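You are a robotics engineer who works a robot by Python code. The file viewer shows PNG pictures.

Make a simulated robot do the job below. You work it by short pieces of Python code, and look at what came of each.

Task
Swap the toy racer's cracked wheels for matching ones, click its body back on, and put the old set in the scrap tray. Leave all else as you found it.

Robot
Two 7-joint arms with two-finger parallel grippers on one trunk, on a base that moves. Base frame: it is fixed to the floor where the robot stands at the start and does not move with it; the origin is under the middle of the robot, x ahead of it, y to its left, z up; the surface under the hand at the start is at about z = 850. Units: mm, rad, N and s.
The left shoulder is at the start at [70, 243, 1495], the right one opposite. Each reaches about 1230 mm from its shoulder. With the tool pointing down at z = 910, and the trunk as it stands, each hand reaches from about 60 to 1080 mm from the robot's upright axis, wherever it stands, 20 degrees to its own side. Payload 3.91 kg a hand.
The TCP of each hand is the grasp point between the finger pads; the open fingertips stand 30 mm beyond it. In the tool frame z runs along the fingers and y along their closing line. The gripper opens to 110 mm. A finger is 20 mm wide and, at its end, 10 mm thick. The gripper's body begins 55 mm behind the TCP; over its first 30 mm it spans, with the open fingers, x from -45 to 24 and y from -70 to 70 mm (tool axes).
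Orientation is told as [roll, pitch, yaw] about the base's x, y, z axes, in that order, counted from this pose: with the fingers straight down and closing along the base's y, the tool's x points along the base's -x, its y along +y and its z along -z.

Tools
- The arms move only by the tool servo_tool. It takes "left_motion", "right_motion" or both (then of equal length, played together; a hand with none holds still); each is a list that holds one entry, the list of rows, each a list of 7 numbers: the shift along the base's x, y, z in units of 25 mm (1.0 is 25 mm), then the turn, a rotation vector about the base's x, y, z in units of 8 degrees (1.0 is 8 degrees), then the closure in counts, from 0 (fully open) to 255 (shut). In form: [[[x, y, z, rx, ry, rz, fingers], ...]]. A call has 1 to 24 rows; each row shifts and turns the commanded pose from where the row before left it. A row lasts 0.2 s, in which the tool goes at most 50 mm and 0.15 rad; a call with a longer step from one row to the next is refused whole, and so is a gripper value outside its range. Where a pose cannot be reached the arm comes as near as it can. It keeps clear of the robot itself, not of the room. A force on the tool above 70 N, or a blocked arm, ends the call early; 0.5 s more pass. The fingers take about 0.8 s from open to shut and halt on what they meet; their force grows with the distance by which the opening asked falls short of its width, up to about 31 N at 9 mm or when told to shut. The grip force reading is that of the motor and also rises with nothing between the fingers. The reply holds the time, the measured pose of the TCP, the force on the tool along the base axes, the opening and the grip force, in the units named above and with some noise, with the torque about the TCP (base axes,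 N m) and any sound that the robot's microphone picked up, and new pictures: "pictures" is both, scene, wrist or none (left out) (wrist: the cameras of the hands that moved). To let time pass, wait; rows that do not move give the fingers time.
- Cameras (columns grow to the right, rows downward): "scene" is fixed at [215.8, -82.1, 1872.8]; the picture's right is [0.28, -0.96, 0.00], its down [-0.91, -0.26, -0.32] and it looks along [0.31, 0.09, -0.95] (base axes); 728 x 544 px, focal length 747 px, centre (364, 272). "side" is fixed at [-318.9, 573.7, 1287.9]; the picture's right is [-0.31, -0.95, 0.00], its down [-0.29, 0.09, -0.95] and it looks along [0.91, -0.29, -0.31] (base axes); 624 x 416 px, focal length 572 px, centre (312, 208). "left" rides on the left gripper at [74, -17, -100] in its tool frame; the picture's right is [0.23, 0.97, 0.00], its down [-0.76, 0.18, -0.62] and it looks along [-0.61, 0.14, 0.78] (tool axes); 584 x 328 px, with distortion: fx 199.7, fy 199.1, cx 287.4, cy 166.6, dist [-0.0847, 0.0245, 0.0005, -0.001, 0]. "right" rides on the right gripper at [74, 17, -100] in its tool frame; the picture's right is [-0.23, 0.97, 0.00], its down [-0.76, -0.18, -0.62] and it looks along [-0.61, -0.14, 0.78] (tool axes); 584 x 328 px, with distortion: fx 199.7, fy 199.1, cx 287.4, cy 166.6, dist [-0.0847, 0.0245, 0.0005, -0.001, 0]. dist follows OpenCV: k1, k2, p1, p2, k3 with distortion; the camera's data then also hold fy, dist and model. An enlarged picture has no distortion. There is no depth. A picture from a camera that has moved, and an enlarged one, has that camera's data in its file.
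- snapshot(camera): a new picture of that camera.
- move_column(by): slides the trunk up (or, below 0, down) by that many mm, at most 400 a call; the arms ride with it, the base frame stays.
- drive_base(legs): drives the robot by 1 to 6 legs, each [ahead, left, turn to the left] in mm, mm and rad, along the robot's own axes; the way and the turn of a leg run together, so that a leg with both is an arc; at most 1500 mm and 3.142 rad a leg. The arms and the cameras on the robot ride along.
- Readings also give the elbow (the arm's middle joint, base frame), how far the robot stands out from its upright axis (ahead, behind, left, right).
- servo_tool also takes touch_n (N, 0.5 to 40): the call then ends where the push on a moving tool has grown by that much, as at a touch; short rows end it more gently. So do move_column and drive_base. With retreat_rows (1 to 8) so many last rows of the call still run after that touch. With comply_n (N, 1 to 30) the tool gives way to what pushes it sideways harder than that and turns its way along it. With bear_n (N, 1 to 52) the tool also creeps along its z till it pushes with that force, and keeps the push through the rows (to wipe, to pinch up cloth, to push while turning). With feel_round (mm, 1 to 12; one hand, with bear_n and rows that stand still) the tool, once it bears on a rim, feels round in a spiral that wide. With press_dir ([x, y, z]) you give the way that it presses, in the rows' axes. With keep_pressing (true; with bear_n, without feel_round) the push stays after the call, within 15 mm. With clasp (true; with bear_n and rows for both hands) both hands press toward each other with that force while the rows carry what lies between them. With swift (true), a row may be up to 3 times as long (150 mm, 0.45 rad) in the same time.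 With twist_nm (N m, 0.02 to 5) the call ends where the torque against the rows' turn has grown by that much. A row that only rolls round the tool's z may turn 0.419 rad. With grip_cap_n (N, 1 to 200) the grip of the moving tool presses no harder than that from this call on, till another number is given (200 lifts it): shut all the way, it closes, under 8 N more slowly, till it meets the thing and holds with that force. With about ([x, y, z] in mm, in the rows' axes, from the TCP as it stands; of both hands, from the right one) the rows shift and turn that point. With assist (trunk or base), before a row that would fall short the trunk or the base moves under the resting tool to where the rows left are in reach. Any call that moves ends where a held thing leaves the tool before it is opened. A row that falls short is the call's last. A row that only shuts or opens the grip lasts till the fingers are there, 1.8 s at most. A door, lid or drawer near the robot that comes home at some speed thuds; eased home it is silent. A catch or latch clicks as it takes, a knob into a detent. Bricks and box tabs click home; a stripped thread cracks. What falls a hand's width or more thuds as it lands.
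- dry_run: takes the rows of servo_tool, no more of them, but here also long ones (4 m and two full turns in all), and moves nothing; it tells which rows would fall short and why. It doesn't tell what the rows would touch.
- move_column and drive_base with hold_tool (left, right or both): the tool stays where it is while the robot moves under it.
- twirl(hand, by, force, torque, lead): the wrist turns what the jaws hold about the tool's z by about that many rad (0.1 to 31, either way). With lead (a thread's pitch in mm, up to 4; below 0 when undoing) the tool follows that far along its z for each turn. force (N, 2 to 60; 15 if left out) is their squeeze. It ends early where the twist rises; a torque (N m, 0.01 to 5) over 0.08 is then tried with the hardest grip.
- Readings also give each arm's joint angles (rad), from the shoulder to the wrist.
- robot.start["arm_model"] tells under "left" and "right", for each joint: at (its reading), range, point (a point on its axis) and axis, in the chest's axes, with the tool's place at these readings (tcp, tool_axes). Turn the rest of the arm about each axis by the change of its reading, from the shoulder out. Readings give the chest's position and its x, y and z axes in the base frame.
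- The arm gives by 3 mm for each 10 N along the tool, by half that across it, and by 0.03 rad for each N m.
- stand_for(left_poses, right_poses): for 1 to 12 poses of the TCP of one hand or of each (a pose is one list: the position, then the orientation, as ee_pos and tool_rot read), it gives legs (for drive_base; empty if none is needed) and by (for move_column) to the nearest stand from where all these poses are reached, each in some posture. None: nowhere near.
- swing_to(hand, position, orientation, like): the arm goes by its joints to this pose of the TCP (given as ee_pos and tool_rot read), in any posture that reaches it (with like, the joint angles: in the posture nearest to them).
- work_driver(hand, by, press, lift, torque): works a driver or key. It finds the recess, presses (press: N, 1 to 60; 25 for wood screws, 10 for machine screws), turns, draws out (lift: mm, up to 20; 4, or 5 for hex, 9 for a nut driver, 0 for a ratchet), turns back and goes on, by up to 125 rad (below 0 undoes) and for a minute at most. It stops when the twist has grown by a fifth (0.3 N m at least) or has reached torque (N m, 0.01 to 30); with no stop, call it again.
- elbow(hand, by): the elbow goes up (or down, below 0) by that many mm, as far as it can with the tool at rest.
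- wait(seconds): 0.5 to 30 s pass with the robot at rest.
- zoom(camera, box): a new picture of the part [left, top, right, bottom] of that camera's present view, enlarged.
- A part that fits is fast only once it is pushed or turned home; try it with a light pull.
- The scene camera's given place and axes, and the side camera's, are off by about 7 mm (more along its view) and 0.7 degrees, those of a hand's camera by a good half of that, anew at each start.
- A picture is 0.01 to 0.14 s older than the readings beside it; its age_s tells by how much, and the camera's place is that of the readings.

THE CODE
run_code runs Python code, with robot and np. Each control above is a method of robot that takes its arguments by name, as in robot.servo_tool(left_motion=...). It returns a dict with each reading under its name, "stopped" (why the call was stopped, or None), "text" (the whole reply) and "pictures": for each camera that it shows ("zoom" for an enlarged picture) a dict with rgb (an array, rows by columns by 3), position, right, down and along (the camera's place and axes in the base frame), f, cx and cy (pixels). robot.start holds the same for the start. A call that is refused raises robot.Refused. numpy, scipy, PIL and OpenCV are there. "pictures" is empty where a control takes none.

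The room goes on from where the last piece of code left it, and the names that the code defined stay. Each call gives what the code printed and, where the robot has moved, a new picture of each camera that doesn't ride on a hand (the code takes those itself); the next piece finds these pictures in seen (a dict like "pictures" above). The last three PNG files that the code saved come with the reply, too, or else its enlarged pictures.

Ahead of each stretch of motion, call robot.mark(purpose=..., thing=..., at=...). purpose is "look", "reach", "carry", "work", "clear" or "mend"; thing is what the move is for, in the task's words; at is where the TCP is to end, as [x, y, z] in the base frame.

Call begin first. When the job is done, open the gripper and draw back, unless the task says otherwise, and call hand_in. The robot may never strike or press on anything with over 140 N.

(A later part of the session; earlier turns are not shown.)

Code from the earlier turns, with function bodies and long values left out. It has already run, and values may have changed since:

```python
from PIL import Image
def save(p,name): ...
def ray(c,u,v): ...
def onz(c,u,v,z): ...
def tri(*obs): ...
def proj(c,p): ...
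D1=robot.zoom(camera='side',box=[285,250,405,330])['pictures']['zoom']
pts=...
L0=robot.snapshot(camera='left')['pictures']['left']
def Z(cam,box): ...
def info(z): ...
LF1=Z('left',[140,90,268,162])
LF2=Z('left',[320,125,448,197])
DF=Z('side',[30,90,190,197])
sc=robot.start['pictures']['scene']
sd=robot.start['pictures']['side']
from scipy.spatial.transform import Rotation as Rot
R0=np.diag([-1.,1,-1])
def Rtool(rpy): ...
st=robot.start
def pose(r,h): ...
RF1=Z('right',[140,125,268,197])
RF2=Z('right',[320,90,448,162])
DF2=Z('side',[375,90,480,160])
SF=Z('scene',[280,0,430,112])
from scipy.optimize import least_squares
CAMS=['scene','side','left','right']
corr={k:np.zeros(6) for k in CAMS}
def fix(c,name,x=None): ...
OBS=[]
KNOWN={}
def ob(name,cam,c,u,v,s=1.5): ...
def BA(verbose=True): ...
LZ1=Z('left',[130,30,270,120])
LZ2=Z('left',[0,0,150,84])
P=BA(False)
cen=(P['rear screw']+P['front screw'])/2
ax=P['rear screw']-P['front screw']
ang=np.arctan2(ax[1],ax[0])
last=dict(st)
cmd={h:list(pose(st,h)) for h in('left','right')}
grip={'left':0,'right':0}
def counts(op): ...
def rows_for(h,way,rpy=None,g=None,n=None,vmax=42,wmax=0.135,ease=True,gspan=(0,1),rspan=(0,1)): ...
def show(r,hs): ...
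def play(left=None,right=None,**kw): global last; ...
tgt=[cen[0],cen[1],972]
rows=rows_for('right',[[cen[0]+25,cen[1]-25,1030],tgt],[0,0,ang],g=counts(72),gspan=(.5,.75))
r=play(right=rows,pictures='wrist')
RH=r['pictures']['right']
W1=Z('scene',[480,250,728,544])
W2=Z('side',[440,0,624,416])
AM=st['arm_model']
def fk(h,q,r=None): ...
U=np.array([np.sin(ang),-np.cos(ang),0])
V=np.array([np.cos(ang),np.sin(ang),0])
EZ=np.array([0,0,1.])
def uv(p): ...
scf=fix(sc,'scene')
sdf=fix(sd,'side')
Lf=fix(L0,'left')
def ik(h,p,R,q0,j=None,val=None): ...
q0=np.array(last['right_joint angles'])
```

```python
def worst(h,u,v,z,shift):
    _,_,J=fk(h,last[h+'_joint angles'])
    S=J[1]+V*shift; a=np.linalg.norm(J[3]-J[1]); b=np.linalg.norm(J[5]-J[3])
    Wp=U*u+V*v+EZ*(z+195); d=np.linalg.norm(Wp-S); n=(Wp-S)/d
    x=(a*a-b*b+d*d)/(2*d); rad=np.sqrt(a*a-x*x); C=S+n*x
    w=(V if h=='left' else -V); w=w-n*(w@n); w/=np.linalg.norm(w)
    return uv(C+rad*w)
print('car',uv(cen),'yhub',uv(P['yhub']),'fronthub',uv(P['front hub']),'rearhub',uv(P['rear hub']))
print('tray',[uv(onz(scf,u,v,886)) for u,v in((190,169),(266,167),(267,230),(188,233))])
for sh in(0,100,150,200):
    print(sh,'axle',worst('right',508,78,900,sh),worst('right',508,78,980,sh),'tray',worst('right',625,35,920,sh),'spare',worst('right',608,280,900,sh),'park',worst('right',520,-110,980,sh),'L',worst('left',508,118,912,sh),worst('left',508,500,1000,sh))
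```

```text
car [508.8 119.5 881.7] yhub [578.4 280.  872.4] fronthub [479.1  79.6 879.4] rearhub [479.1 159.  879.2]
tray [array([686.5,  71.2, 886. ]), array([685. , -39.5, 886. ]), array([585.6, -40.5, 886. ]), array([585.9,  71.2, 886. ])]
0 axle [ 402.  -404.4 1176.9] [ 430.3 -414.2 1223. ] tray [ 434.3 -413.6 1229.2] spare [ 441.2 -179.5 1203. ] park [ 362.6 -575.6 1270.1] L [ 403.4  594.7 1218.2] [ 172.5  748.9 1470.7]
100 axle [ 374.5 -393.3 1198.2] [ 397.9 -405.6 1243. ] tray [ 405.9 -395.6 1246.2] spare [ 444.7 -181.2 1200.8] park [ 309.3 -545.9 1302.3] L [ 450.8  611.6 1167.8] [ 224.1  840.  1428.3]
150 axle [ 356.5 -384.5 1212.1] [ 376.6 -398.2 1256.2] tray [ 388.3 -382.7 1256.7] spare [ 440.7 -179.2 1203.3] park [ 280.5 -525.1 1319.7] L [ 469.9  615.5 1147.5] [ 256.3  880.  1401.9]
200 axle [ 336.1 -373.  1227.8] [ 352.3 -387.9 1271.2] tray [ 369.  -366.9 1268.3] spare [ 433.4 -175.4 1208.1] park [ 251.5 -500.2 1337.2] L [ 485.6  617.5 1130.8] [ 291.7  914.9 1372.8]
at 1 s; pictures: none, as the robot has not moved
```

```python
def W(u,v,z): return U*u+V*v+EZ*z
q0=np.array(last['right_joint angles'])
for pw in (W(570,-70,1000),W(600,-60,990)):
  for v3 in(-1.1,-1.0,-.9,-.8):
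    q,e=ik('right',pw,Rtool([0,0,ang]),q0,2,v3); print(uv(pw),q.round(2),round(e,4),uv(fk('right',q)[2][3]))
pw=W(570,-70,1000)
q,e=ik('right',pw,Rtool([0,0,ang]),q0,2,-.95)
for t in np.linspace(0,1,9):
    p_,T,J=fk('right',q0+(q-q0)*t)
    print(round(t,2),'elbow',uv(J[3]),'tcp',uv(p_),'tips',uv(p_+T@[0,65,30]),uv(p_+T@[0,-65,30]))
s2=fix(seen['scene'],'scene')
print([uv(tri((scf,*a),(sdf,*b))[0]) for a,b in (((293,184),(371,246)),((572,172),(497,211)),((284,6),(331,121)))])
```

```text
[ 570.  -70. 1000.] [ 0.59  0.23 -1.1   1.87  0.66 -1.89 -0.66] 0.0 [ 257.2 -439.2 1061.8]
[ 570.  -70. 1000.] [ 0.5   0.19 -1.    1.87  0.56 -1.95 -0.75] 0.0 [ 231.9 -404.9 1034.4]
[ 570.  -70. 1000.] [ 0.42  0.12 -0.9   1.87  0.44 -2.   -0.86] 0.0 [ 206.6 -363.9 1010.6]
[ 570.  -70. 1000.] [ 0.41  0.12 -0.89  1.87  0.43 -2.01 -0.87] 0.0018 [ 204.1 -360.2 1008.7]
[600. -60. 990.] [ 0.61  0.2  -1.1   1.78  0.66 -1.86 -0.68] 0.0 [ 274.4 -422.8 1066. ]
[600. -60. 990.] [ 0.53  0.15 -1.    1.78  0.55 -1.92 -0.77] 0.0 [ 250.3 -389.5 1039.6]
[600. -60. 990.] [ 0.45  0.09 -0.9   1.78  0.43 -1.97 -0.88] 0.0 [ 226.1 -350.1 1016.8]
[600. -60. 990.] [ 0.38  0.03 -0.81  1.78  0.32 -2.01 -0.98] 0.0003 [ 205.3 -310.6 1000.8]
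0.0 elbow [ 262.6 -456.4 1073.1] tcp [ 673.6 -230.7 1059.6] tips [ 690.7 -168.1 1029.4] [ 656.7 -293.6 1029.8]
0.12 elbow [ 257.9 -447.7 1066. ] tcp [ 662.4 -210.2 1049.7] tips [ 664.7 -145.5 1019.2] [ 660.2 -275.4 1020.1]
0.25 elbow [ 252.9 -439.  1059.1] tcp [ 650.7 -189.7 1040.4] tips [ 638.1 -126.2 1009.8] [ 663.3 -253.8 1011. ]
0.38 elbow [ 247.8 -430.1 1052.4] tcp [ 638.4 -169.4 1031.8] tips [ 611.7 -110.5 1001.2] [ 665.2 -228.9 1002.4]
0.5 elbow [ 242.4 -421.3 1045.9] tcp [ 625.7 -149.2 1024. ] tips [586.1 -97.9 993.5] [ 665.2 -201.1  994.4]
0.62 elbow [ 236.9 -412.3 1039.6] tcp [ 612.4 -129.1 1016.9] tips [562.1 -88.1 986.6] [ 662.6 -170.6  987.1]
0.75 elbow [ 231.2 -403.4 1033.5] tcp [ 598.7 -109.2 1010.5] tips [540.4 -80.6 980.4] [ 657.  -138.2  980.6]
0.88 elbow [ 225.3 -394.3 1027.6] tcp [ 584.6  -89.5 1004.9] tips [521.2 -74.8 974.9] [ 647.8 -104.4  974.8]
1.0 elbow [ 219.2 -385.2 1022. ] tcp [ 570.  -70. 1000.] tips [505. -70. 970.] [635. -70. 970.]
[array([667.2, -77.7, 858.6]), array([ 676.5, -500.4,  846.3]), array([ 806.7,  -85.3, 1088.8])]
at 1 s; pictures: none, as the robot has not moved
```

```python
def mark(purpose,thing,at): robot.mark(purpose=purpose,thing=thing,at=[float(x) for x in at])
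pw=W(570,-75,1000)
q,e=ik('right',pw,Rtool([0,0,ang]),q0,2,-.95)
mark('reach','cracked wheels',pw)
r=robot.swing_to(hand='right',position=[float(x) for x in pw],orientation=[0,0,float(ang)],like=[float(x) for x in q]); last=r
cmd['right']=[pw.copy(),Rtool([0,0,ang])]
show(r,['right']); print(r['right_joint angles'],uv(r['right_elbow']))
RH=robot.snapshot(camera='right')['pictures']['right']; save(RH,'a.png')
def ZP(cam,p,w):
    c=fix(robot.snapshot(camera=cam)['pictures'][cam],cam); u,v=proj(c,p); H_,W_=c['rgb'].shape[:2]; h=w*H_/W_
    u=np.clip(u,w/2,W_-w/2); v=np.clip(v,h/2,H_-h/2)
    return Z(cam,[u-w/2,v-h/2,u+w/2,v+h/2])
RZ1=ZP('right',cen+[0,0,10],130); save(RZ1,'b.png')
for n in P: print(n,proj(fix(RZ1,'right'),P[n]).round(0))
```

```text
t 3.1 stopped: stopped (right hand): the arm was blocked (forearm on something outside); the commanded pose is now the measured one
right [699.4, 22.5, 1051.2] [-0.01, -0.007, 0.289] F [0.5, 0.0, 0.8] M [0.0, -0.01, -0.03] open 109.9 gf 0.1 | cmd [ 564.6  108.2 1000. ]
  > the right forearm leant on something, up to 54 N
  > hardest press of base, trunk or arm so far: 42 N
  > stops so far: 2
  > stopped (right hand): the arm was blocked (forearm on something outside); the commanded pose is now the measured one
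[0.586, 0.22, -0.78, 1.768, 0.592, -1.997, 0.613] [ 263.2 -441.8 1064.3]
rear screw [ 2426. -2069.]
front screw [  610. -1199.]
rear hub [ 2313. -2562.]
front hub [ 1214. -1955.]
six [ 1785. -2153.]
spoiler rear-far [ 2609. -1948.]
spoiler front-far [ 2368. -1844.]
spoiler rear-near [ 4030. -3719.]
spoiler front-near [ 3586. -3461.]
roof rear far [ 2058. -1875.]
roof front far [ 1848. -1796.]
roof rear near [ 2501. -2532.]
roof front near [ 2216. -2397.]
yhub [ 2131. -1057.]
bhub [ 4242. -3513.]
rail1 near [1241. -607.]
rail2 near [1088. -554.]
rail1 far [ 912. -122.]
rail2 far [796. -89.]
at 3 s; hardest press of base, trunk or arm so far: 42 N; pictures: scene, side, a.png, b.png
```

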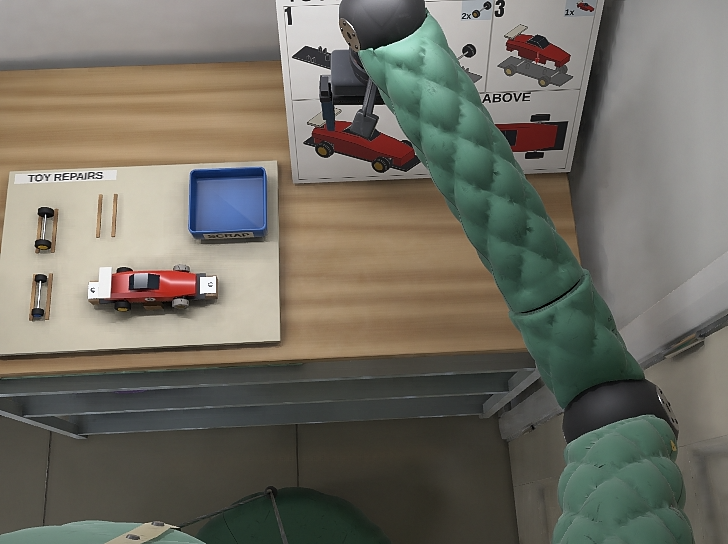

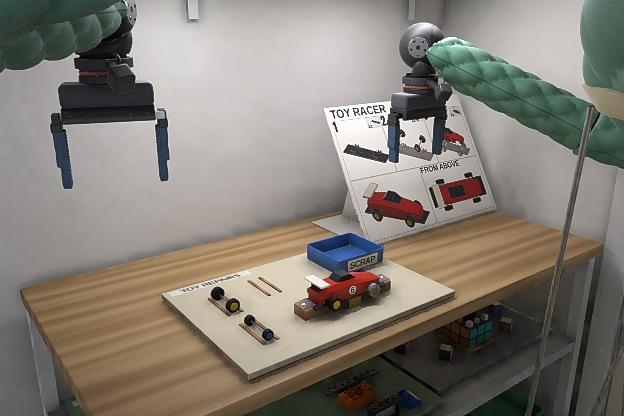

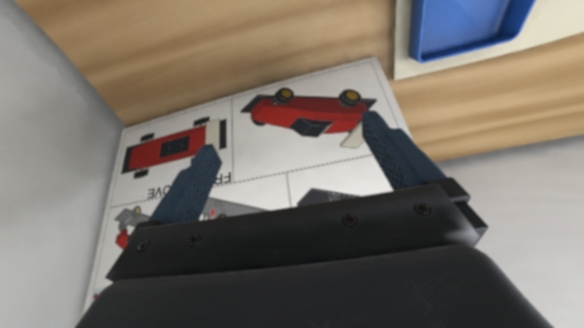

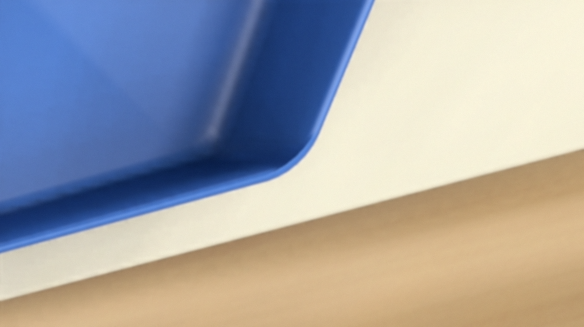

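```python
cmd['right']=list(pose(last,'right'))
print(last['text'])
r=robot.wait(seconds=0.5); last=r; print(r['text'])
save(Z('scene',[540,320,728,490]),'a.png'); save(Z('side',[390,0,624,200]),'b.png'); save(Z('scene',[320,0,660,330]),'c.png')
```

```text
t: 3.1
left_ee_pos: [457.2, 597.7, 1110.6]
left_tool_rot: [-0.002, 0.002, 0.003]
left_wrist_force: [0.1, -0.2, -0.8]
left_moment: [-0.03, -0.02, 0.01]
left_opening: 109.7
left_gripper_force: 0.2
left_joint angles: [-0.604, 1.114, 0.464, 2.176, 1.155, -1.628, 0.358]
left_elbow: [-30.6, 732.9, 1293.1]
right_ee_pos: [699.4, 22.5, 1051.2]
right_tool_rot: [-0.01, -0.007, 0.289]
right_wrist_force: [0.5, 0.0, 0.8]
right_moment: [0.0, -0.01, -0.03]
right_opening: 109.9
right_gripper_force: 0.1
right_joint angles: [0.586, 0.22, -0.78, 1.768, 0.592, -1.997, 0.613]
right_elbow: [388.8, -336.5, 1064.3]
the right forearm leant on something, up to 54 N
trunk travel left (down, up): [-940.0, 0.0]
robot x, y, heading: [-1.4, 1.2, 0.003]
stands out: [764.0, 270.0, 834.0, 416.0]
chest position: [9.3, 5.8, 1493.9]
chest axes: [[1.0, -0.0001, -0.0059], [0.0, 1.0, -0.0042], [0.0059, 0.0042, 1.0]]
hardest press of base, trunk or arm so far: 42 N
stops so far: 2
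stopped (right hand): the arm was blocked (forearm on something outside); the commanded pose is now the measured one
t: 3.6
left_ee_pos: [458.6, 596.0, 1113.5]
left_tool_rot: [0.0, 0.002, 0.0]
left_wrist_force: [0.0, -0.6, 0.5]
left_mean force: [-0.16, 0.16, 0.39]
left_moment: [0.01, 0.04, -0.01]
left_opening: 109.7
left_gripper_force: 0.1
left_joint angles: [-0.602, 1.117, 0.461, 2.178, 1.157, -1.628, 0.361]
left_elbow: [-29.1, 737.2, 1293.2]
right_ee_pos: [699.9, 21.6, 1051.3]
right_tool_rot: [-0.008, -0.007, 0.288]
right_wrist_force: [-0.4, 0.3, 0.1]
right_mean force: [-0.08, 0.17, 0.18]
right_moment: [0.03, 0.0, -0.01]
right_opening: 109.9
right_gripper_force: 0.0
right_joint angles: [0.586, 0.22, -0.78, 1.766, 0.592, -1.997, 0.613]
right_elbow: [388.8, -336.5, 1064.3]
trunk travel left (down, up): [-940.0, 0.0]
robot x, y, heading: [-1.5, 1.5, 0.003]
stands out: [765.0, 270.0, 834.0, 418.0]
chest position: [9.9, 5.3, 1494.1]
chest axes: [[1.0, -0.0001, -0.0063], [0.0001, 1.0, -0.0037], [0.0063, 0.0037, 1.0]]
hardest press of base, trunk or arm so far: 42 N
stops so far: 2
at 4 s; hardest press of base, trunk or arm so far: 42 N; pictures: scene, side, a.png, b.png, c.png
```

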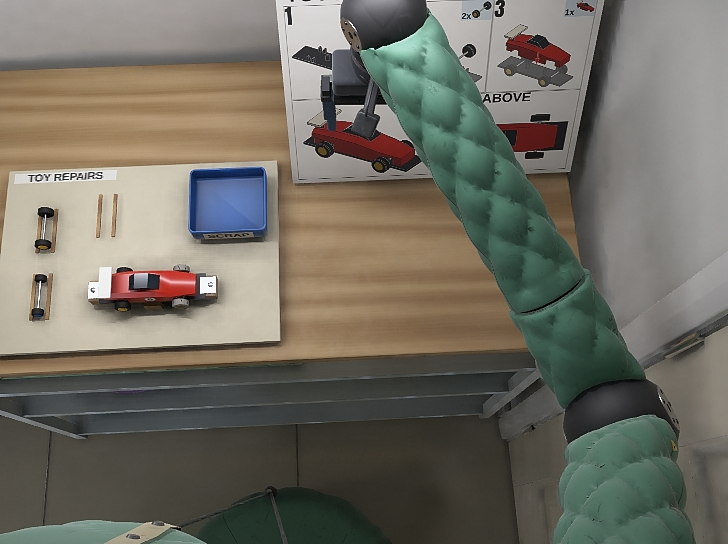

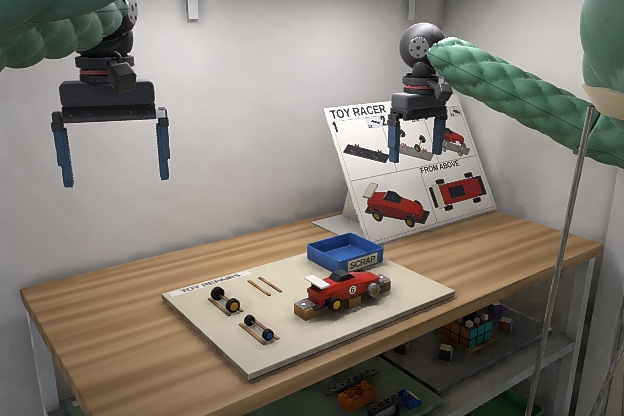

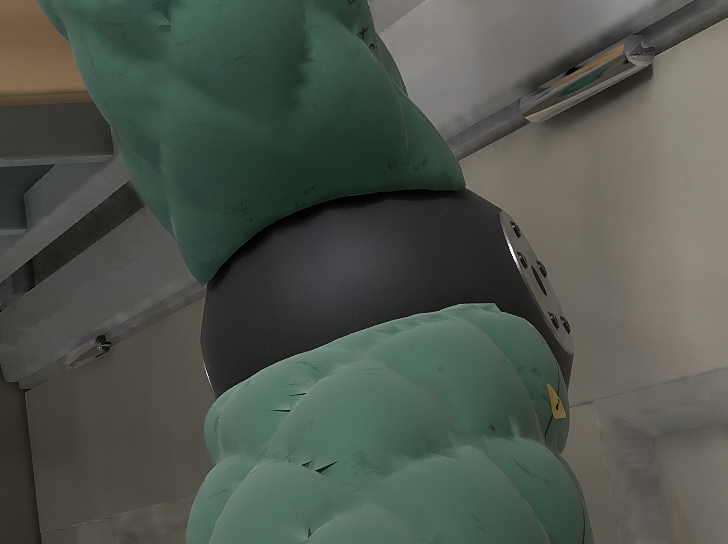

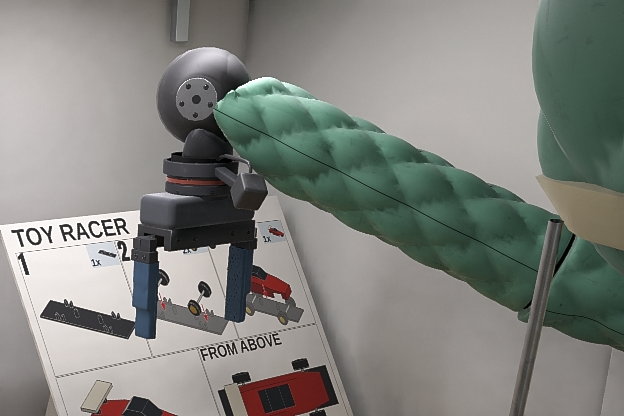

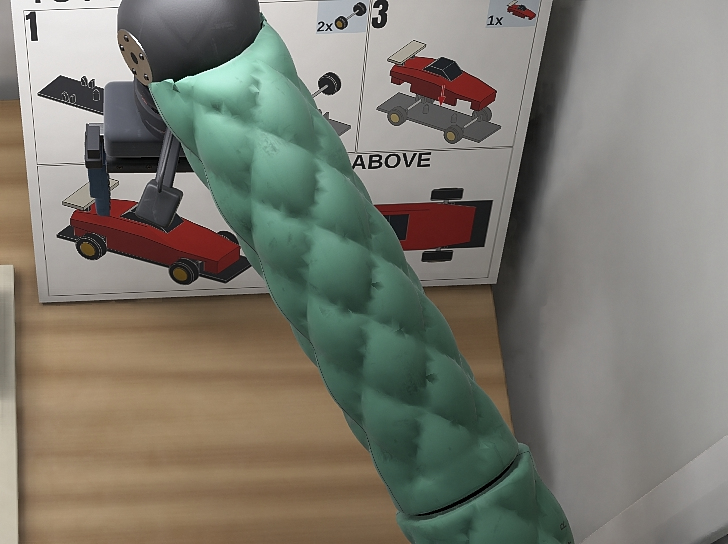

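```python
q0=np.array(last['right_joint angles'])
pw=W(570,-75,1000)
q,e=ik('right',pw,Rtool([0,0,ang]),q0,2,-.95)
mark('reach','cracked wheels',pw)
r=robot.swing_to(hand='right',position=[float(x) for x in pw],orientation=[0,0,float(ang)],like=[float(x) for x in q]); last=r
cmd['right']=list(pose(r,'right'))
show(r,['right']); print(r['right_joint angles'],uv(r['right_elbow']),pw)
RH=robot.snapshot(camera='right')['pictures']['right']; save(RH,'a.png')
RZ1=ZP('right',cen+[0,0,10],170); save(RZ1,'b.png')
for n in P: print(n,proj(fix(RZ1,'right'),P[n]).round(0))
```

```text
t 5.0 stopped: stopped (right hand): the arm was blocked; the commanded pose is now the measured one
right [663.6, 63.6, 1042.5] [-0.028, -0.022, 0.811] F [-0.1, 0.0, 0.8] M [0.0, 0.0, -0.05] open 109.9 gf 0.0 | cmd [ 663.6   63.6 1042.5]
  > the right forearm leant on something, up to 18 N
  > hardest press of base, trunk or arm so far: 42 N
  > stops so far: 3
  > stopped (right hand): the arm was blocked; the commanded pose is now the measured one
[0.632, 0.248, -0.935, 1.808, 0.656, -1.927, 0.248] [ 273.2 -454.8 1077.7] [ 564.645  108.173 1000.   ]
rear screw [712. 156.]
front screw [336. -13.]
rear hub [744.  -2.]
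front hub [ 549. -100.]
six [647.  -6.]
spoiler rear-far [711. 231.]
spoiler front-far [677. 216.]
spoiler rear-near [929.  60.]
spoiler front-near [890.  41.]
roof rear far [646. 146.]
roof front far [612. 124.]
roof rear near [747.  57.]
roof front near [708.  34.]
yhub [590. 391.]
bhub [943. 120.]
rail1 near [400. 374.]
rail2 near [362. 361.]
rail1 far [263. 495.]
rail2 far [228. 485.]
at 5 s; hardest press of base, trunk or arm so far: 42 N; pictures: scene, side, a.png, b.png
```

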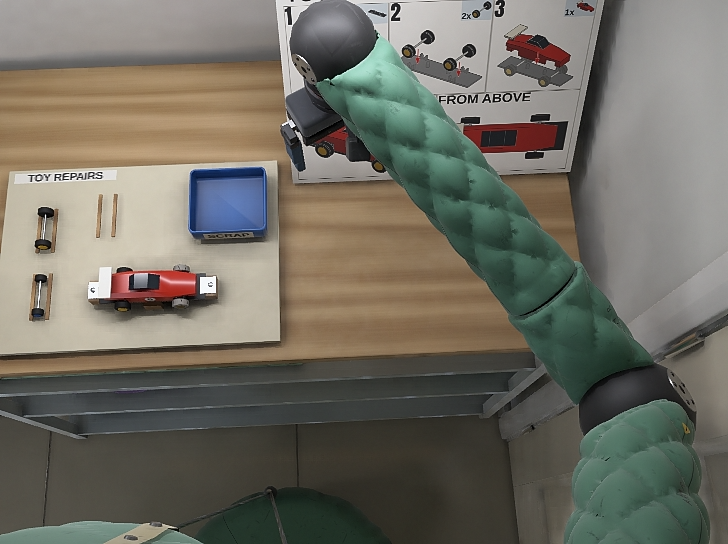

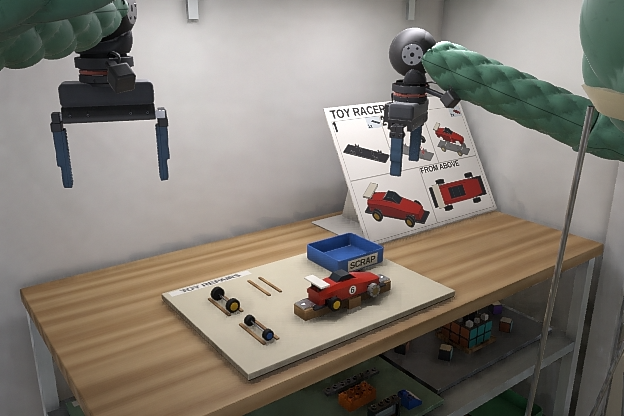

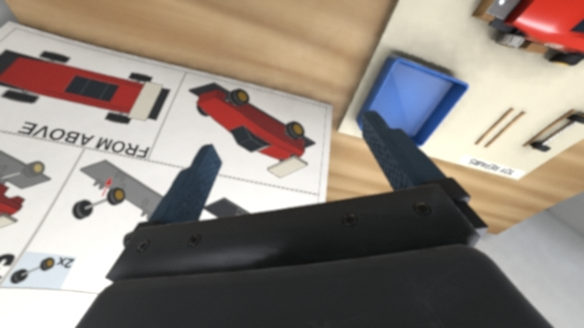

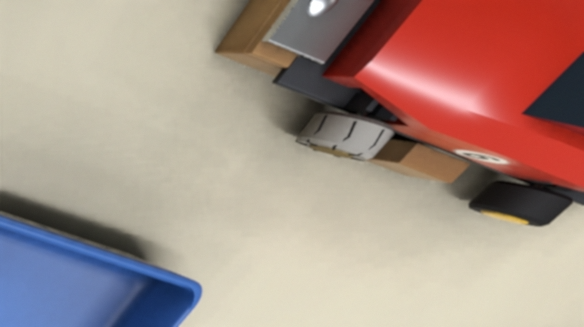

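```python
d=V*140
print(worst('right',650,-8,1042,140))
mark('mend','room for the right elbow, toward the cracked wheels',np.array(last['right_ee_pos'])+d)
r=robot.drive_base(legs=[[float(d[0]),float(d[1]),0.]]); last=r
for h in cmd: cmd[h]=list(pose(r,h))
print(r['text']); print(uv(r['right_elbow']),uv(r['left_elbow']),uv(r['right_ee_pos']),uv(r['left_ee_pos']))
info(r['pictures']['scene'])
RH=robot.snapshot(camera='right')['pictures']['right']; save(RH,'a.png')
```

```text
[ 398.4 -429.5 1335.3]
t: 6.5
left_ee_pos: [410.5, 731.4, 1111.0]
left_tool_rot: [-0.004, 0.001, 0.002]
left_wrist_force: [-0.4, -0.5, 0.5]
left_moment: [0.0, 0.02, 0.01]
left_opening: 109.7
left_gripper_force: 0.1
left_joint angles: [-0.595, 1.122, 0.454, 2.183, 1.157, -1.63, 0.372]
left_elbow: [-73.8, 871.0, 1292.5]
right_ee_pos: [617.6, 199.9, 1044.3]
right_tool_rot: [-0.027, -0.023, 0.812]
right_wrist_force: [0.4, 0.0, 0.0]
right_moment: [-0.01, -0.03, 0.0]
right_opening: 109.9
right_gripper_force: 0.0
right_joint angles: [0.632, 0.253, -0.93, 1.81, 0.66, -1.925, 0.248]
right_elbow: [356.8, -216.0, 1078.6]
trunk travel left (down, up): [-940.0, 0.0]
robot x, y, heading: [-43.1, 131.1, 0.002]
stands out: [721.0, 270.0, 842.0, 426.0]
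chest position: [-38.3, 145.7, 1493.1]
chest axes: [[1.0, 0.0025, -0.0042], [-0.0026, 1.0, -0.0086], [0.0042, 0.0087, 1.0]]
hardest press of base, trunk or arm so far: 42 N
stops so far: 3
[ 270.7 -317.3 1078.6] [ 204.   850.  1292.5] [ 649.1   -4.6 1044.3] [ 619.8  565.1 1111. ]
{'position': array([ 215.8,  -82.1, 1872.8]), 'right': array([ 0.277, -0.961,  0.   ]), 'down': array([-0.911, -0.263, -0.319]), 'along': array([ 0.306,  0.088, -0.948]), 'f': 747.3, 'cx': 364.0, 'cy': 272.0, 'age_s': 0.028, 'rgb': (544, 728, 3)}
at 6 s; hardest press of base, trunk or arm so far: 42 N; pictures: scene, side, a.png
```

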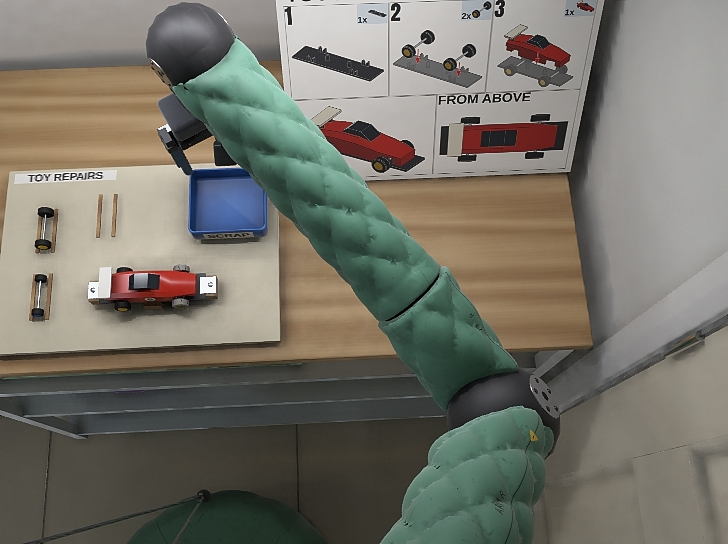

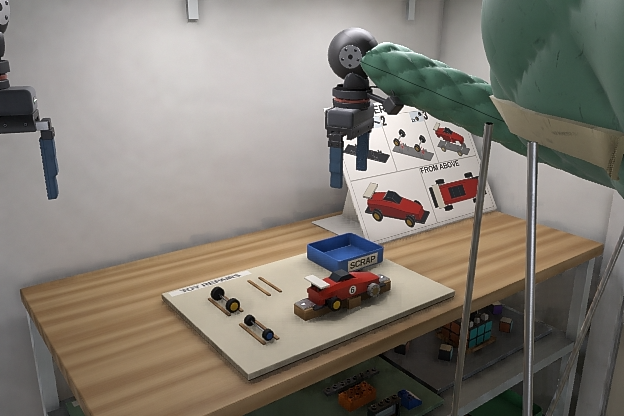

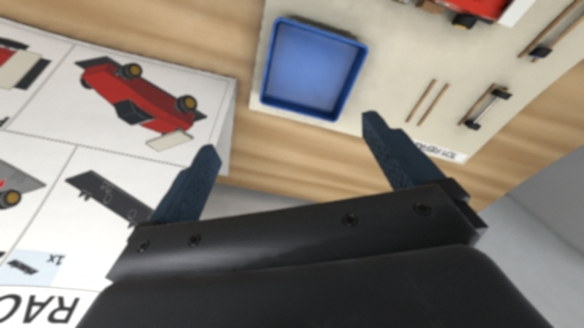

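```python
angL=ang-np.pi
rows=rows_for('left',[W(512,165,1015),W(508.8,119.5,968)],[0,0,angL],g=counts(72),gspan=(.4,.65))
print(len(rows),robot.dry_run(left_motion=[rows])['text'])
mark('reach',"toy racer's body",W(508.8,119.5,912))
r=play(left=rows,pictures='wrist'); print(r['left_joint angles'],uv(r['left_elbow']),uv(r['right_elbow']),r['chest position'])
LH=r['pictures']['left']; save(LH,'a.png')
LZ3=ZP('left',cen+[0,0,10],230); save(LZ3,'b.png')
for n in P: print(n,proj(fix(LZ3,'left'),P[n]).round(0))
```

```text
16 every row is in reach
t 10.9 stopped: None
left [444.0, 270.7, 969.9] [0.004, -0.003, -1.246] F [0.7, 0.5, 0.2] M [-0.01, 0.04, 0.0] open 71.8 gf 0.1 | cmd [445.4 273.5 968. ]
  > left joints allow a turn about the tool's z of: [3.142, -3.491]
  > hardest press of base, trunk or arm so far: 42 N
  > stops so far: 3
[0.298, 0.668, -0.876, 2.204, 0.66, -1.799, -0.185] [ 382.1  600.9 1079.4] [ 276.9 -314.5 1079.2] [-33.7, 134.5, 1493.9]
rear screw [353. -94.]
front screw [252. 313.]
rear hub [233.  32.]
front hub [204. 229.]
six [240. 157.]
spoiler rear-far [419.   3.]
spoiler front-far [397.  66.]
spoiler rear-near [267. -38.]
spoiler front-near [256.  31.]
roof rear far [333. 155.]
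roof front far [317. 205.]
roof rear near [273. 142.]
roof front near [261. 193.]
yhub [ 737. -437.]
bhub [ 328. -605.]
rail1 near [586. -40.]
rail2 near [550.  31.]
rail1 far [749.  10.]
rail2 far [703.  73.]
at 11 s; hardest press of base, trunk or arm so far: 42 N; pictures: scene, side, a.png, b.png
```

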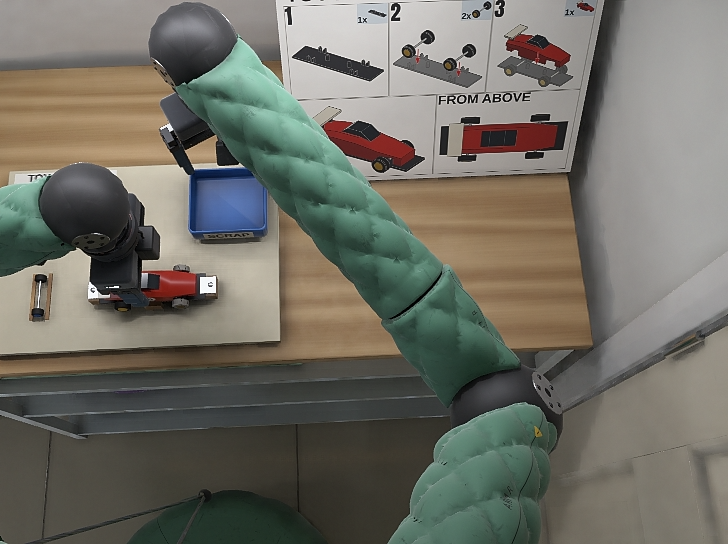

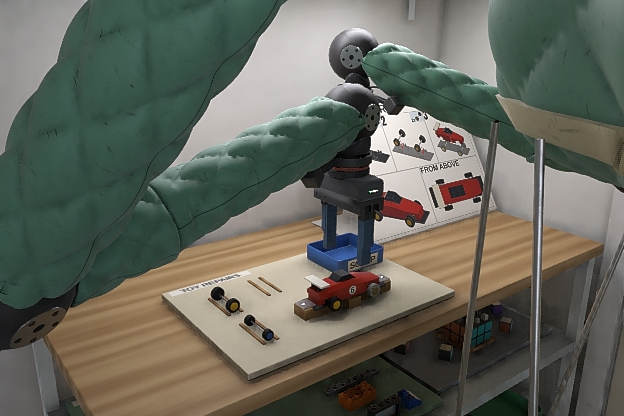

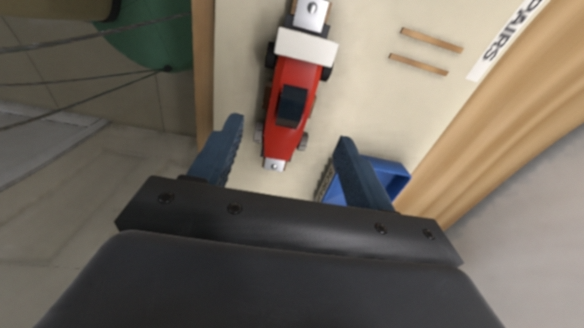

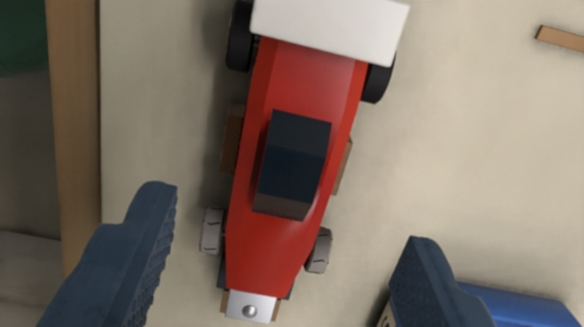

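```python
LA=Z('left',[235,0,375,79]); LB=Z('left',[215,100,355,179]); LC=Z('left',[360,10,500,89])
save(LA,'a.png'); save(LB,'b.png'); save(LC,'c.png')
for c in(LA,LB,LC):
    print({n:proj(fix(c,'left'),P[n]).round(0).tolist() for n in P if 0<proj(fix(c,'left'),P[n])[0]<584 and 0<proj(fix(c,'left'),P[n])[1]<327})
    print(c['position'])
p,R=pose(last,'left'); print(R.T@(LA['position']-p),R.T@LA['right'],R.T@LA['down'],R.T@LA['along'])
```

```text
{'rear screw': [331.0, 32.0], 'rear hub': [147.0, 227.0], 'spoiler rear-far': [433.0, 181.0], 'spoiler front-far': [399.0, 279.0], 'spoiler rear-near': [199.0, 119.0], 'spoiler front-near': [182.0, 225.0]}
[ 406.1  334.7 1068.3]
{'front screw': [251.0, 280.0], 'front hub': [171.0, 137.0], 'six': [231.0, 15.0], 'roof rear far': [389.0, 11.0], 'roof front far': [362.0, 95.0], 'roof front near': [267.0, 75.0]}
[ 406.1  334.7 1068.3]
{'rail1 near': [200.0, 83.0], 'rail2 near': [146.0, 191.0], 'rail1 far': [447.0, 159.0], 'rail2 far': [378.0, 255.0]}
[ 406.1  334.7 1068.3]
[ 72.453 -15.1   -98.679] [0.226 0.974 0.001] [-0.763  0.178 -0.621] [-0.605  0.14   0.784]
at 11 s; hardest press of base, trunk or arm so far: 42 N; pictures: a.png, b.png, c.png
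```

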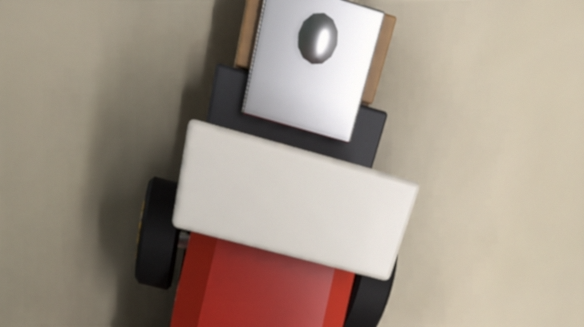

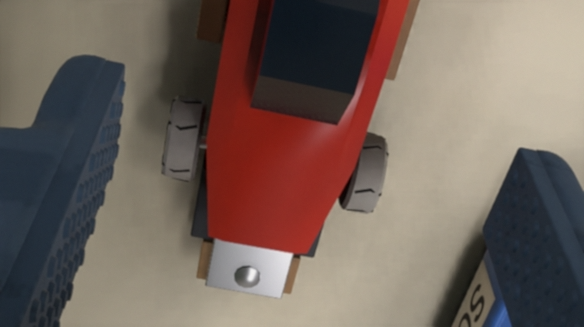

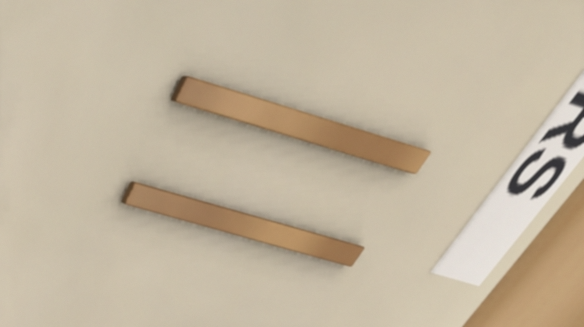

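```python
s=robot.snapshot(camera='left'); print(s.keys()); print(s['text'])
def camT(c,r,h):
    p,R=pose(r,h); return R.T@(c['position']-p),R.T@np.array([c['right'],c['down'],c['along']]).T
print(camT(LH,last,'left'),camT(L0,st,'left'))
for n,c,u,v in (('rear screw',LA,318,38),('spoiler rear-far',LA,419,185),('spoiler front-far',LA,389,280),('spoiler rear-near',LA,189,119),('spoiler front-near',LA,173,226),('front screw',LB,247,276),
  ('rail1 near',LC,181,88),('rail2 near',LC,130,193),('rail1 far',LC,424,162),('rail2 far',LC,358,256)): ob(n,'left',c,u,v,1.5)
P=BA()
for n in P: print(n,uv(P[n]))
```

```text
dict_keys(['stopped', 'text', 'taken', 'pictures'])
taken
(array([ 72.453, -15.1  , -98.679]), array([[ 0.226, -0.763, -0.605],
       [ 0.974,  0.178,  0.14 ],
       [ 0.001, -0.621,  0.784]])) (array([ 72.898, -17.401, -99.072]), array([[ 0.228, -0.761, -0.608],
       [ 0.974,  0.179,  0.141],
       [ 0.002, -0.624,  0.782]]))
scene [ 2.582 -2.368 -1.471] [0.148 0.791 0.147]
side [-0.053  0.006 -6.065] [-0.291  0.    -0.182]
left [-2.046  1.934 -3.8  ] [ 0.217 -0.042  0.245]
right [-0.387 -1.528  5.271] [0.015 0.025 0.024]
rear screw [418.2 349.8 880.3] [0.4 0.4 1. ]
front screw [469.7 196.1 880.6] [0.6 0.6 1. ]
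rear hub [403.1 300.9 878.2] [0.8 0.6 1.2]
front hub [428.3 225.5 878.5] [0.8 0.7 1.2]
six [425.2 266.6 887.8] [0.8 0.6 1.1]
spoiler rear-far [444.4 340.2 910.8] [0.4 0.4 1. ]
spoiler front-far [449.6 324.7 911.5] [0.5 0.4 1. ]
spoiler rear-near [402.9 326.3 910.9] [0.4 0.4 1. ]
spoiler front-near [408.5 310.5 911.2] [0.4 0.4 1. ]
roof rear far [449.1 292.2 910.1] [0.8 0.6 1.1]
roof front far [454.2 274.8 911.9] [0.8 0.6 1.1]
roof rear near [429.4 285.1 910.6] [0.8 0.6 1.1]
roof front near [434.8 267.9 911.6] [0.8 0.6 1.1]
yhub [459.5 447.5 870.8] [0.8 0.6 1.1]
bhub [364.7 415.2 867.1] [0.9 0.7 1.3]
rail1 near [498.3 382.3 861.4] [0.6 0.5 1.1]
rail2 near [505.3 361.3 861.7] [0.7 0.5 1.1]
rail1 far [562.1 404.  861.9] [0.8 0.6 1.1]
rail2 far [569.  383.2 861.9] [0.9 0.6 1.1]
  big ('left', 1, 1) side [ 4.9 -4.1]
rear screw [507.  200.4 880.3]
front screw [507.6  38.4 880.6]
rear hub [477.3 158.8 878.2]
front hub [477.5  79.2 878.5]
six [487.5 119.2 887.8]
spoiler rear-far [528.9 183.1 910.8]
spoiler front-far [528.9 166.8 911.5]
spoiler rear-near [485.1 183.  910.9]
spoiler front-near [485.4 166.1 911.2]
roof rear far [518.2 136.  910.1]
roof front far [517.5 117.9 911.9]
roof rear near [497.3 135.5 910.6]
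roof front near [497.  117.5 911.6]
yhub [577.  280.2 870.8]
bhub [476.8 279.3 867.1]
rail1 near [593.3 206.1 861.4]
rail2 near [593.4 184.  861.7]
rail1 far [660.7 206.6 861.9]
rail2 far [660.7 184.6 861.9]
at 11 s; hardest press of base, trunk or arm so far: 42 N; pictures: none, as the robot has not moved
```

```python
print(camT(RZ1,{'right_ee_pos':[663.6,63.6,1042.5],'right_tool_rot':[-0.028,-0.022,0.811]},'right'))
print(camT(RH,{'right_ee_pos':[617.6,199.9,1044.3],'right_tool_rot':[-0.027,-0.023,0.812]},'right'))
print(camT(RF1,st,'right'))
print(camT(robot.snapshot(camera='right')['pictures']['right'],last,'right'))
def mount(h):
    s=1 if h=='left' else -1
    a=np.array([-.6065,.1412*s,.7825]); a/=np.linalg.norm(a); r_=np.array([a[1],-a[0],0]); r_/=np.linalg.norm(r_)
    return np.array([74,-17.2*s,-100]),np.array([r_,np.cross(a,r_),a]).T
def cpose(c,h):
    t,M=mount(h); R=np.array([c['right'],c['down'],c['along']]).T@M.T
    R=Rot.from_matrix(R).as_matrix()
    return c['position']-R@t,R
for h,c in(('left',LF1),('right',RF1)):
    p,R=cpose(c,h)
    for sx in(1,-1):
        for sy in(1,-1): KNOWN[(h,sx,sy)]=p+R@np.array([9.5*sx,54.9*sy,30])
p,R=cpose(LB,'left')
for (sx,sy),u,v in(((1,-1),125,65),((1,1),521,149),((-1,1),483,232)):
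    KNOWN[('l2',sx,sy)]=p+R@np.array([9.5*sx,35.9*sy,30]); ob(('l2',sx,sy),'left',LB,u,v,2)
P=BA(False); print(corr)
for n in P: print(n,uv(P[n]),(R.T@(P[n]-p)).round(1))
print(uv(p),uv(last['left_ee_pos']),Rot.from_matrix(R@R0).as_euler('xyz'))
for k in(('l2',1,-1),('l2',1,1),('l2',-1,1)): print(proj(fix(LB,'left'),KNOWN[k]))
# heights on the near side, from the side camera
def onu(c,u_,v_,uu):
    o,d=ray(c,u_,v_); return o+d*(uu-o@U)/(d@U)
Df=fix(D1,'side'); uc=(P['rear screw']+P['front screw'])@U/2
print('body low edge',uv(onu(Df,352,238,uc-20)),'shoulder',uv(onu(Df,350,171,uc-20)),'block top',uv(onu(Df,335,259,uc-25.5)),uv(onu(Df,394,237,uc-25.5)),'block foot',uv(onu(Df,335,311,uc-25.5)))
DH=Z('side',[290,230,410,310]); save(DH,'a.png')
print([proj(fix(DH,'side'),p+R@np.array([9.5*sx,35.9*sy,30])) for sx in(1,-1) for sy in(1,-1)])
```

```text
(array([  73.941,   18.807, -100.517]), array([[-0.228, -0.761, -0.607],
       [ 0.974, -0.18 , -0.14 ],
       [-0.003, -0.623,  0.782]]))
(array([  73.2  ,   18.619, -100.249]), array([[-0.228, -0.762, -0.606],
       [ 0.974, -0.178, -0.142],
       [ 0.001, -0.622,  0.783]]))
(array([  75.707,   18.696, -102.111]), array([[-0.226, -0.761, -0.609],
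       [ 0.974, -0.177, -0.141],
       [-0.   , -0.625,  0.781]]))
(array([  74.028,   18.234, -100.237]), array([[-0.228, -0.761, -0.607],
       [ 0.974, -0.179, -0.141],
       [-0.001, -0.624,  0.782]]))
{'scene': array([ 0.348, -2.695,  1.48 ,  0.003,  0.016, -0.   ]), 'side': array([ 1.663,  1.024, -6.624, -0.004, -0.001, -0.008]), 'left': array([-2.551,  3.157, -1.857,  0.011, -0.002,  0.004]), 'right': array([ 0.655, -1.407,  2.458,  0.   ,  0.001,  0.   ])}
rear screw [506.4 199.5 879.8] [83.7 -2.  88.6]
front screw [506.9  38.  880.7] [-77.8  -2.2  87.8]
rear hub [476.8 157.7 877.9] [ 42.  -31.8  90.4]
front hub [477.   78.3 878.6] [-37.4 -31.9  89.8]
six [487.  118.3 887.7] [  2.5 -21.8  80.6]
spoiler rear-far [528.4 182.  910.1] [66.1 20.  58.3]
spoiler front-far [528.4 165.8 910.9] [49.9 19.9 57.5]
spoiler rear-near [484.6 181.9 910.4] [ 66.2 -23.8  57.9]
spoiler front-near [484.9 165.1 910.8] [ 49.4 -23.5  57.5]
roof rear far [517.7 135.2 909.9] [19.3  9.  58.5]
roof front far [517.  117.1 911.7] [ 1.2  8.3 56.7]
roof rear near [496.8 134.6 910.4] [ 18.9 -11.8  58. ]
roof front near [496.5 116.6 911.5] [  0.9 -12.2  56.9]
yhub [576.3 279.2 869.6] [163.1  68.3  98.8]
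bhub [476.3 278.  866. ] [162.4 -31.8 102.1]
rail1 near [592.6 205.2 860.7] [ 89.1  84.2 107.9]
rail2 near [592.6 183.2 861. ] [ 67.   84.1 107.5]
rail1 far [659.9 205.8 860.9] [ 89.3 151.5 107.8]
rail2 far [659.8 183.9 860.9] [ 67.4 151.3 107.8]
[508.6 115.9 968.4] [506.6 117.2 969.9] [ 0.002 -0.001 -1.246]
[127.942  65.635]
[516.379 147.207]
[480.126 229.536]
body low edge [486.7 118.  877.7] shoulder [486.7 119.6 900.4] block top [481.2 129.1 876.3] [481.2 106.  876.8] block foot [481.2 128.5 858.7]
[array([192.764, 100.842]), array([343.889, 178.43 ]), array([240.873,  87.369]), array([393.167, 163.162])]
at 11 s; hardest press of base, trunk or arm so far: 42 N; pictures: a.png
```

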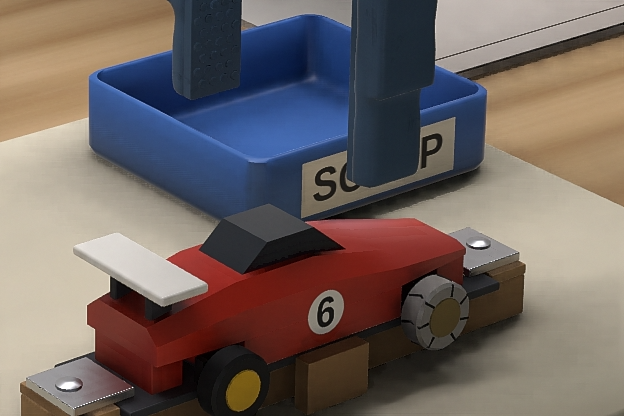

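```python
def snap(h):
    c=robot.snapshot(camera=h)['pictures'][h]; p,R=cpose(c,h); print(h,'cam-pose',uv(p),Rot.from_matrix(R@R0).as_euler('xyz').round(4)); return c,p,R
c,p,R=snap('left'); cmd['left']=[p,R]
yawL=-1.2465
tgt=W(506.7,118.4,912.5)
mark('reach',"toy racer's body",tgt)
rows=rows_for('left',[W(506.7,118.4,945),tgt],[0,0,yawL],g=counts(56),vmax=18)
rows.append([0,0,0,0,0,0,255])
r=play(left=rows)
LG0,pG0,RG0=snap('left'); save(LG0,'a.png')
LG0z=Z('left',[170,20,420,160]); save(LG0z,'b.png')
DG0=Z('side',[290,245,410,325]); save(DG0,'c.png')
```

```text
left cam-pose [508.6 115.9 968.4] [ 0.002 -0.001 -1.246]
t 12.7 stopped: None
left [443.4, 272.4, 915.9] [-0.004, -0.003, -1.248] F [-0.7, -0.9, 0.4] M [-0.02, 0.01, -0.01] open 37.2 gf 31.6 | cmd [443.7 271.8 912.5]
  > left joints allow a turn about the tool's z of: [3.142, -3.316]
  > hardest press of base, trunk or arm so far: 42 N
  > stops so far: 3
left cam-pose [507.5 117.6 915. ] [-0.004 -0.003 -1.247]
at 13 s; hardest press of base, trunk or arm so far: 42 N; pictures: scene, side, a.png, b.png, c.png
```

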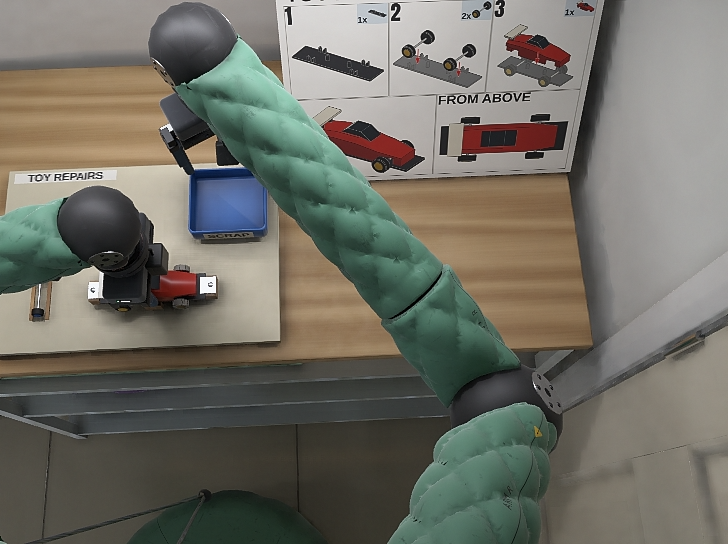

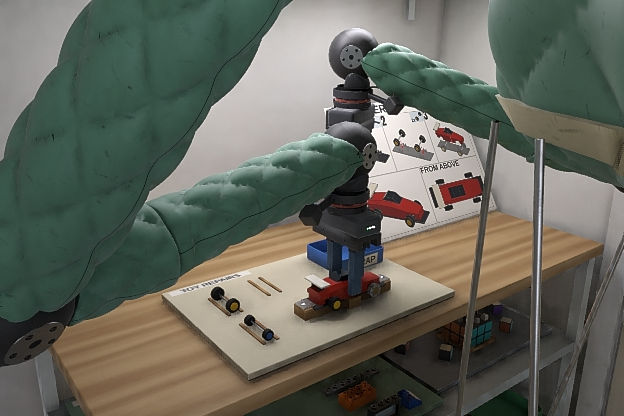

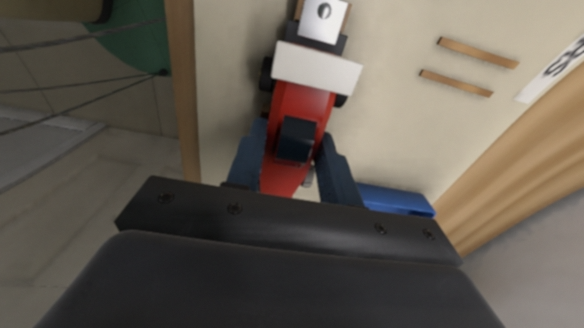

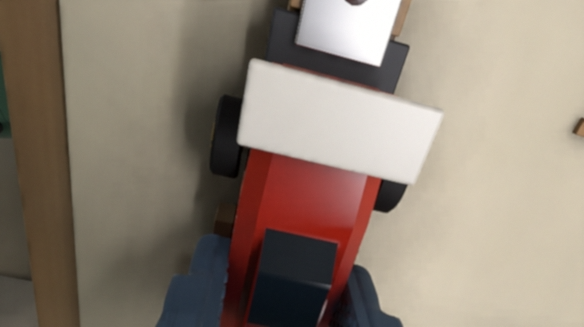

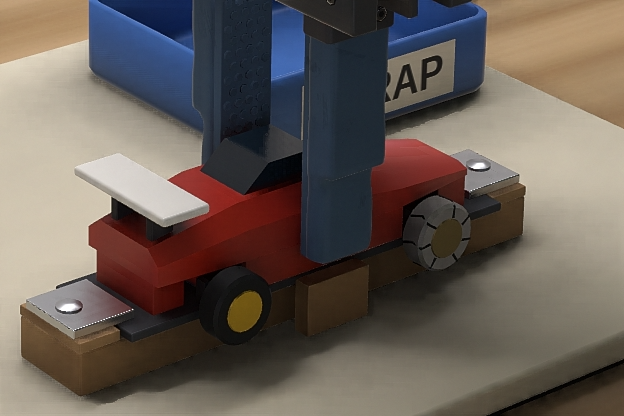

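```python
BOXA=[240,0,410,96]
LG0a=Z('left',BOXA); LG0b=Z('left',[220,95,390,191])
cmdG=[cmd['left'][0].copy(),cmd['left'][1].copy()]
mark('work',"toy racer's body: pull off",cmd['left'][0]+[0,0,36])
rows=[[0,0,dz/25,0,0,0,255] for dz in (1.5,1.5,2,2,2,2,2,3,4,5,6,5)]
r=play(left=rows)
LG1,pG1,RG1=snap('left')
LG1a=Z('left',BOXA); LG1b=Z('left',[220,95,390,191])
Image.fromarray(np.vstack([np.hstack([LG0a['rgb'],LG1a['rgb']]),np.hstack([LG0b['rgb'],LG1b['rgb']])])).save('b.png')
DG1=Z('side',[290,245,410,325]); save(DG1,'c.png')
```

```text
t 15.5 stopped: None
left [443.6, 273.7, 951.8] [-0.004, -0.003, -1.248] F [0.4, 0.4, -0.4] M [-0.02, 0.01, 0.02] open 37.2 gf 31.3 | cmd [443.7 271.8 948.5]
  > left joints allow a turn about the tool's z of: [3.142, -3.84]
  > heard: pop
  > hardest press of base, trunk or arm so far: 42 N
  > stops so far: 3
left cam-pose [507.8 118.3 949.9] [-0.003 -0.002 -1.247]
at 16 s; hardest press of base, trunk or arm so far: 42 N; pictures: scene, side, b.png, c.png
```

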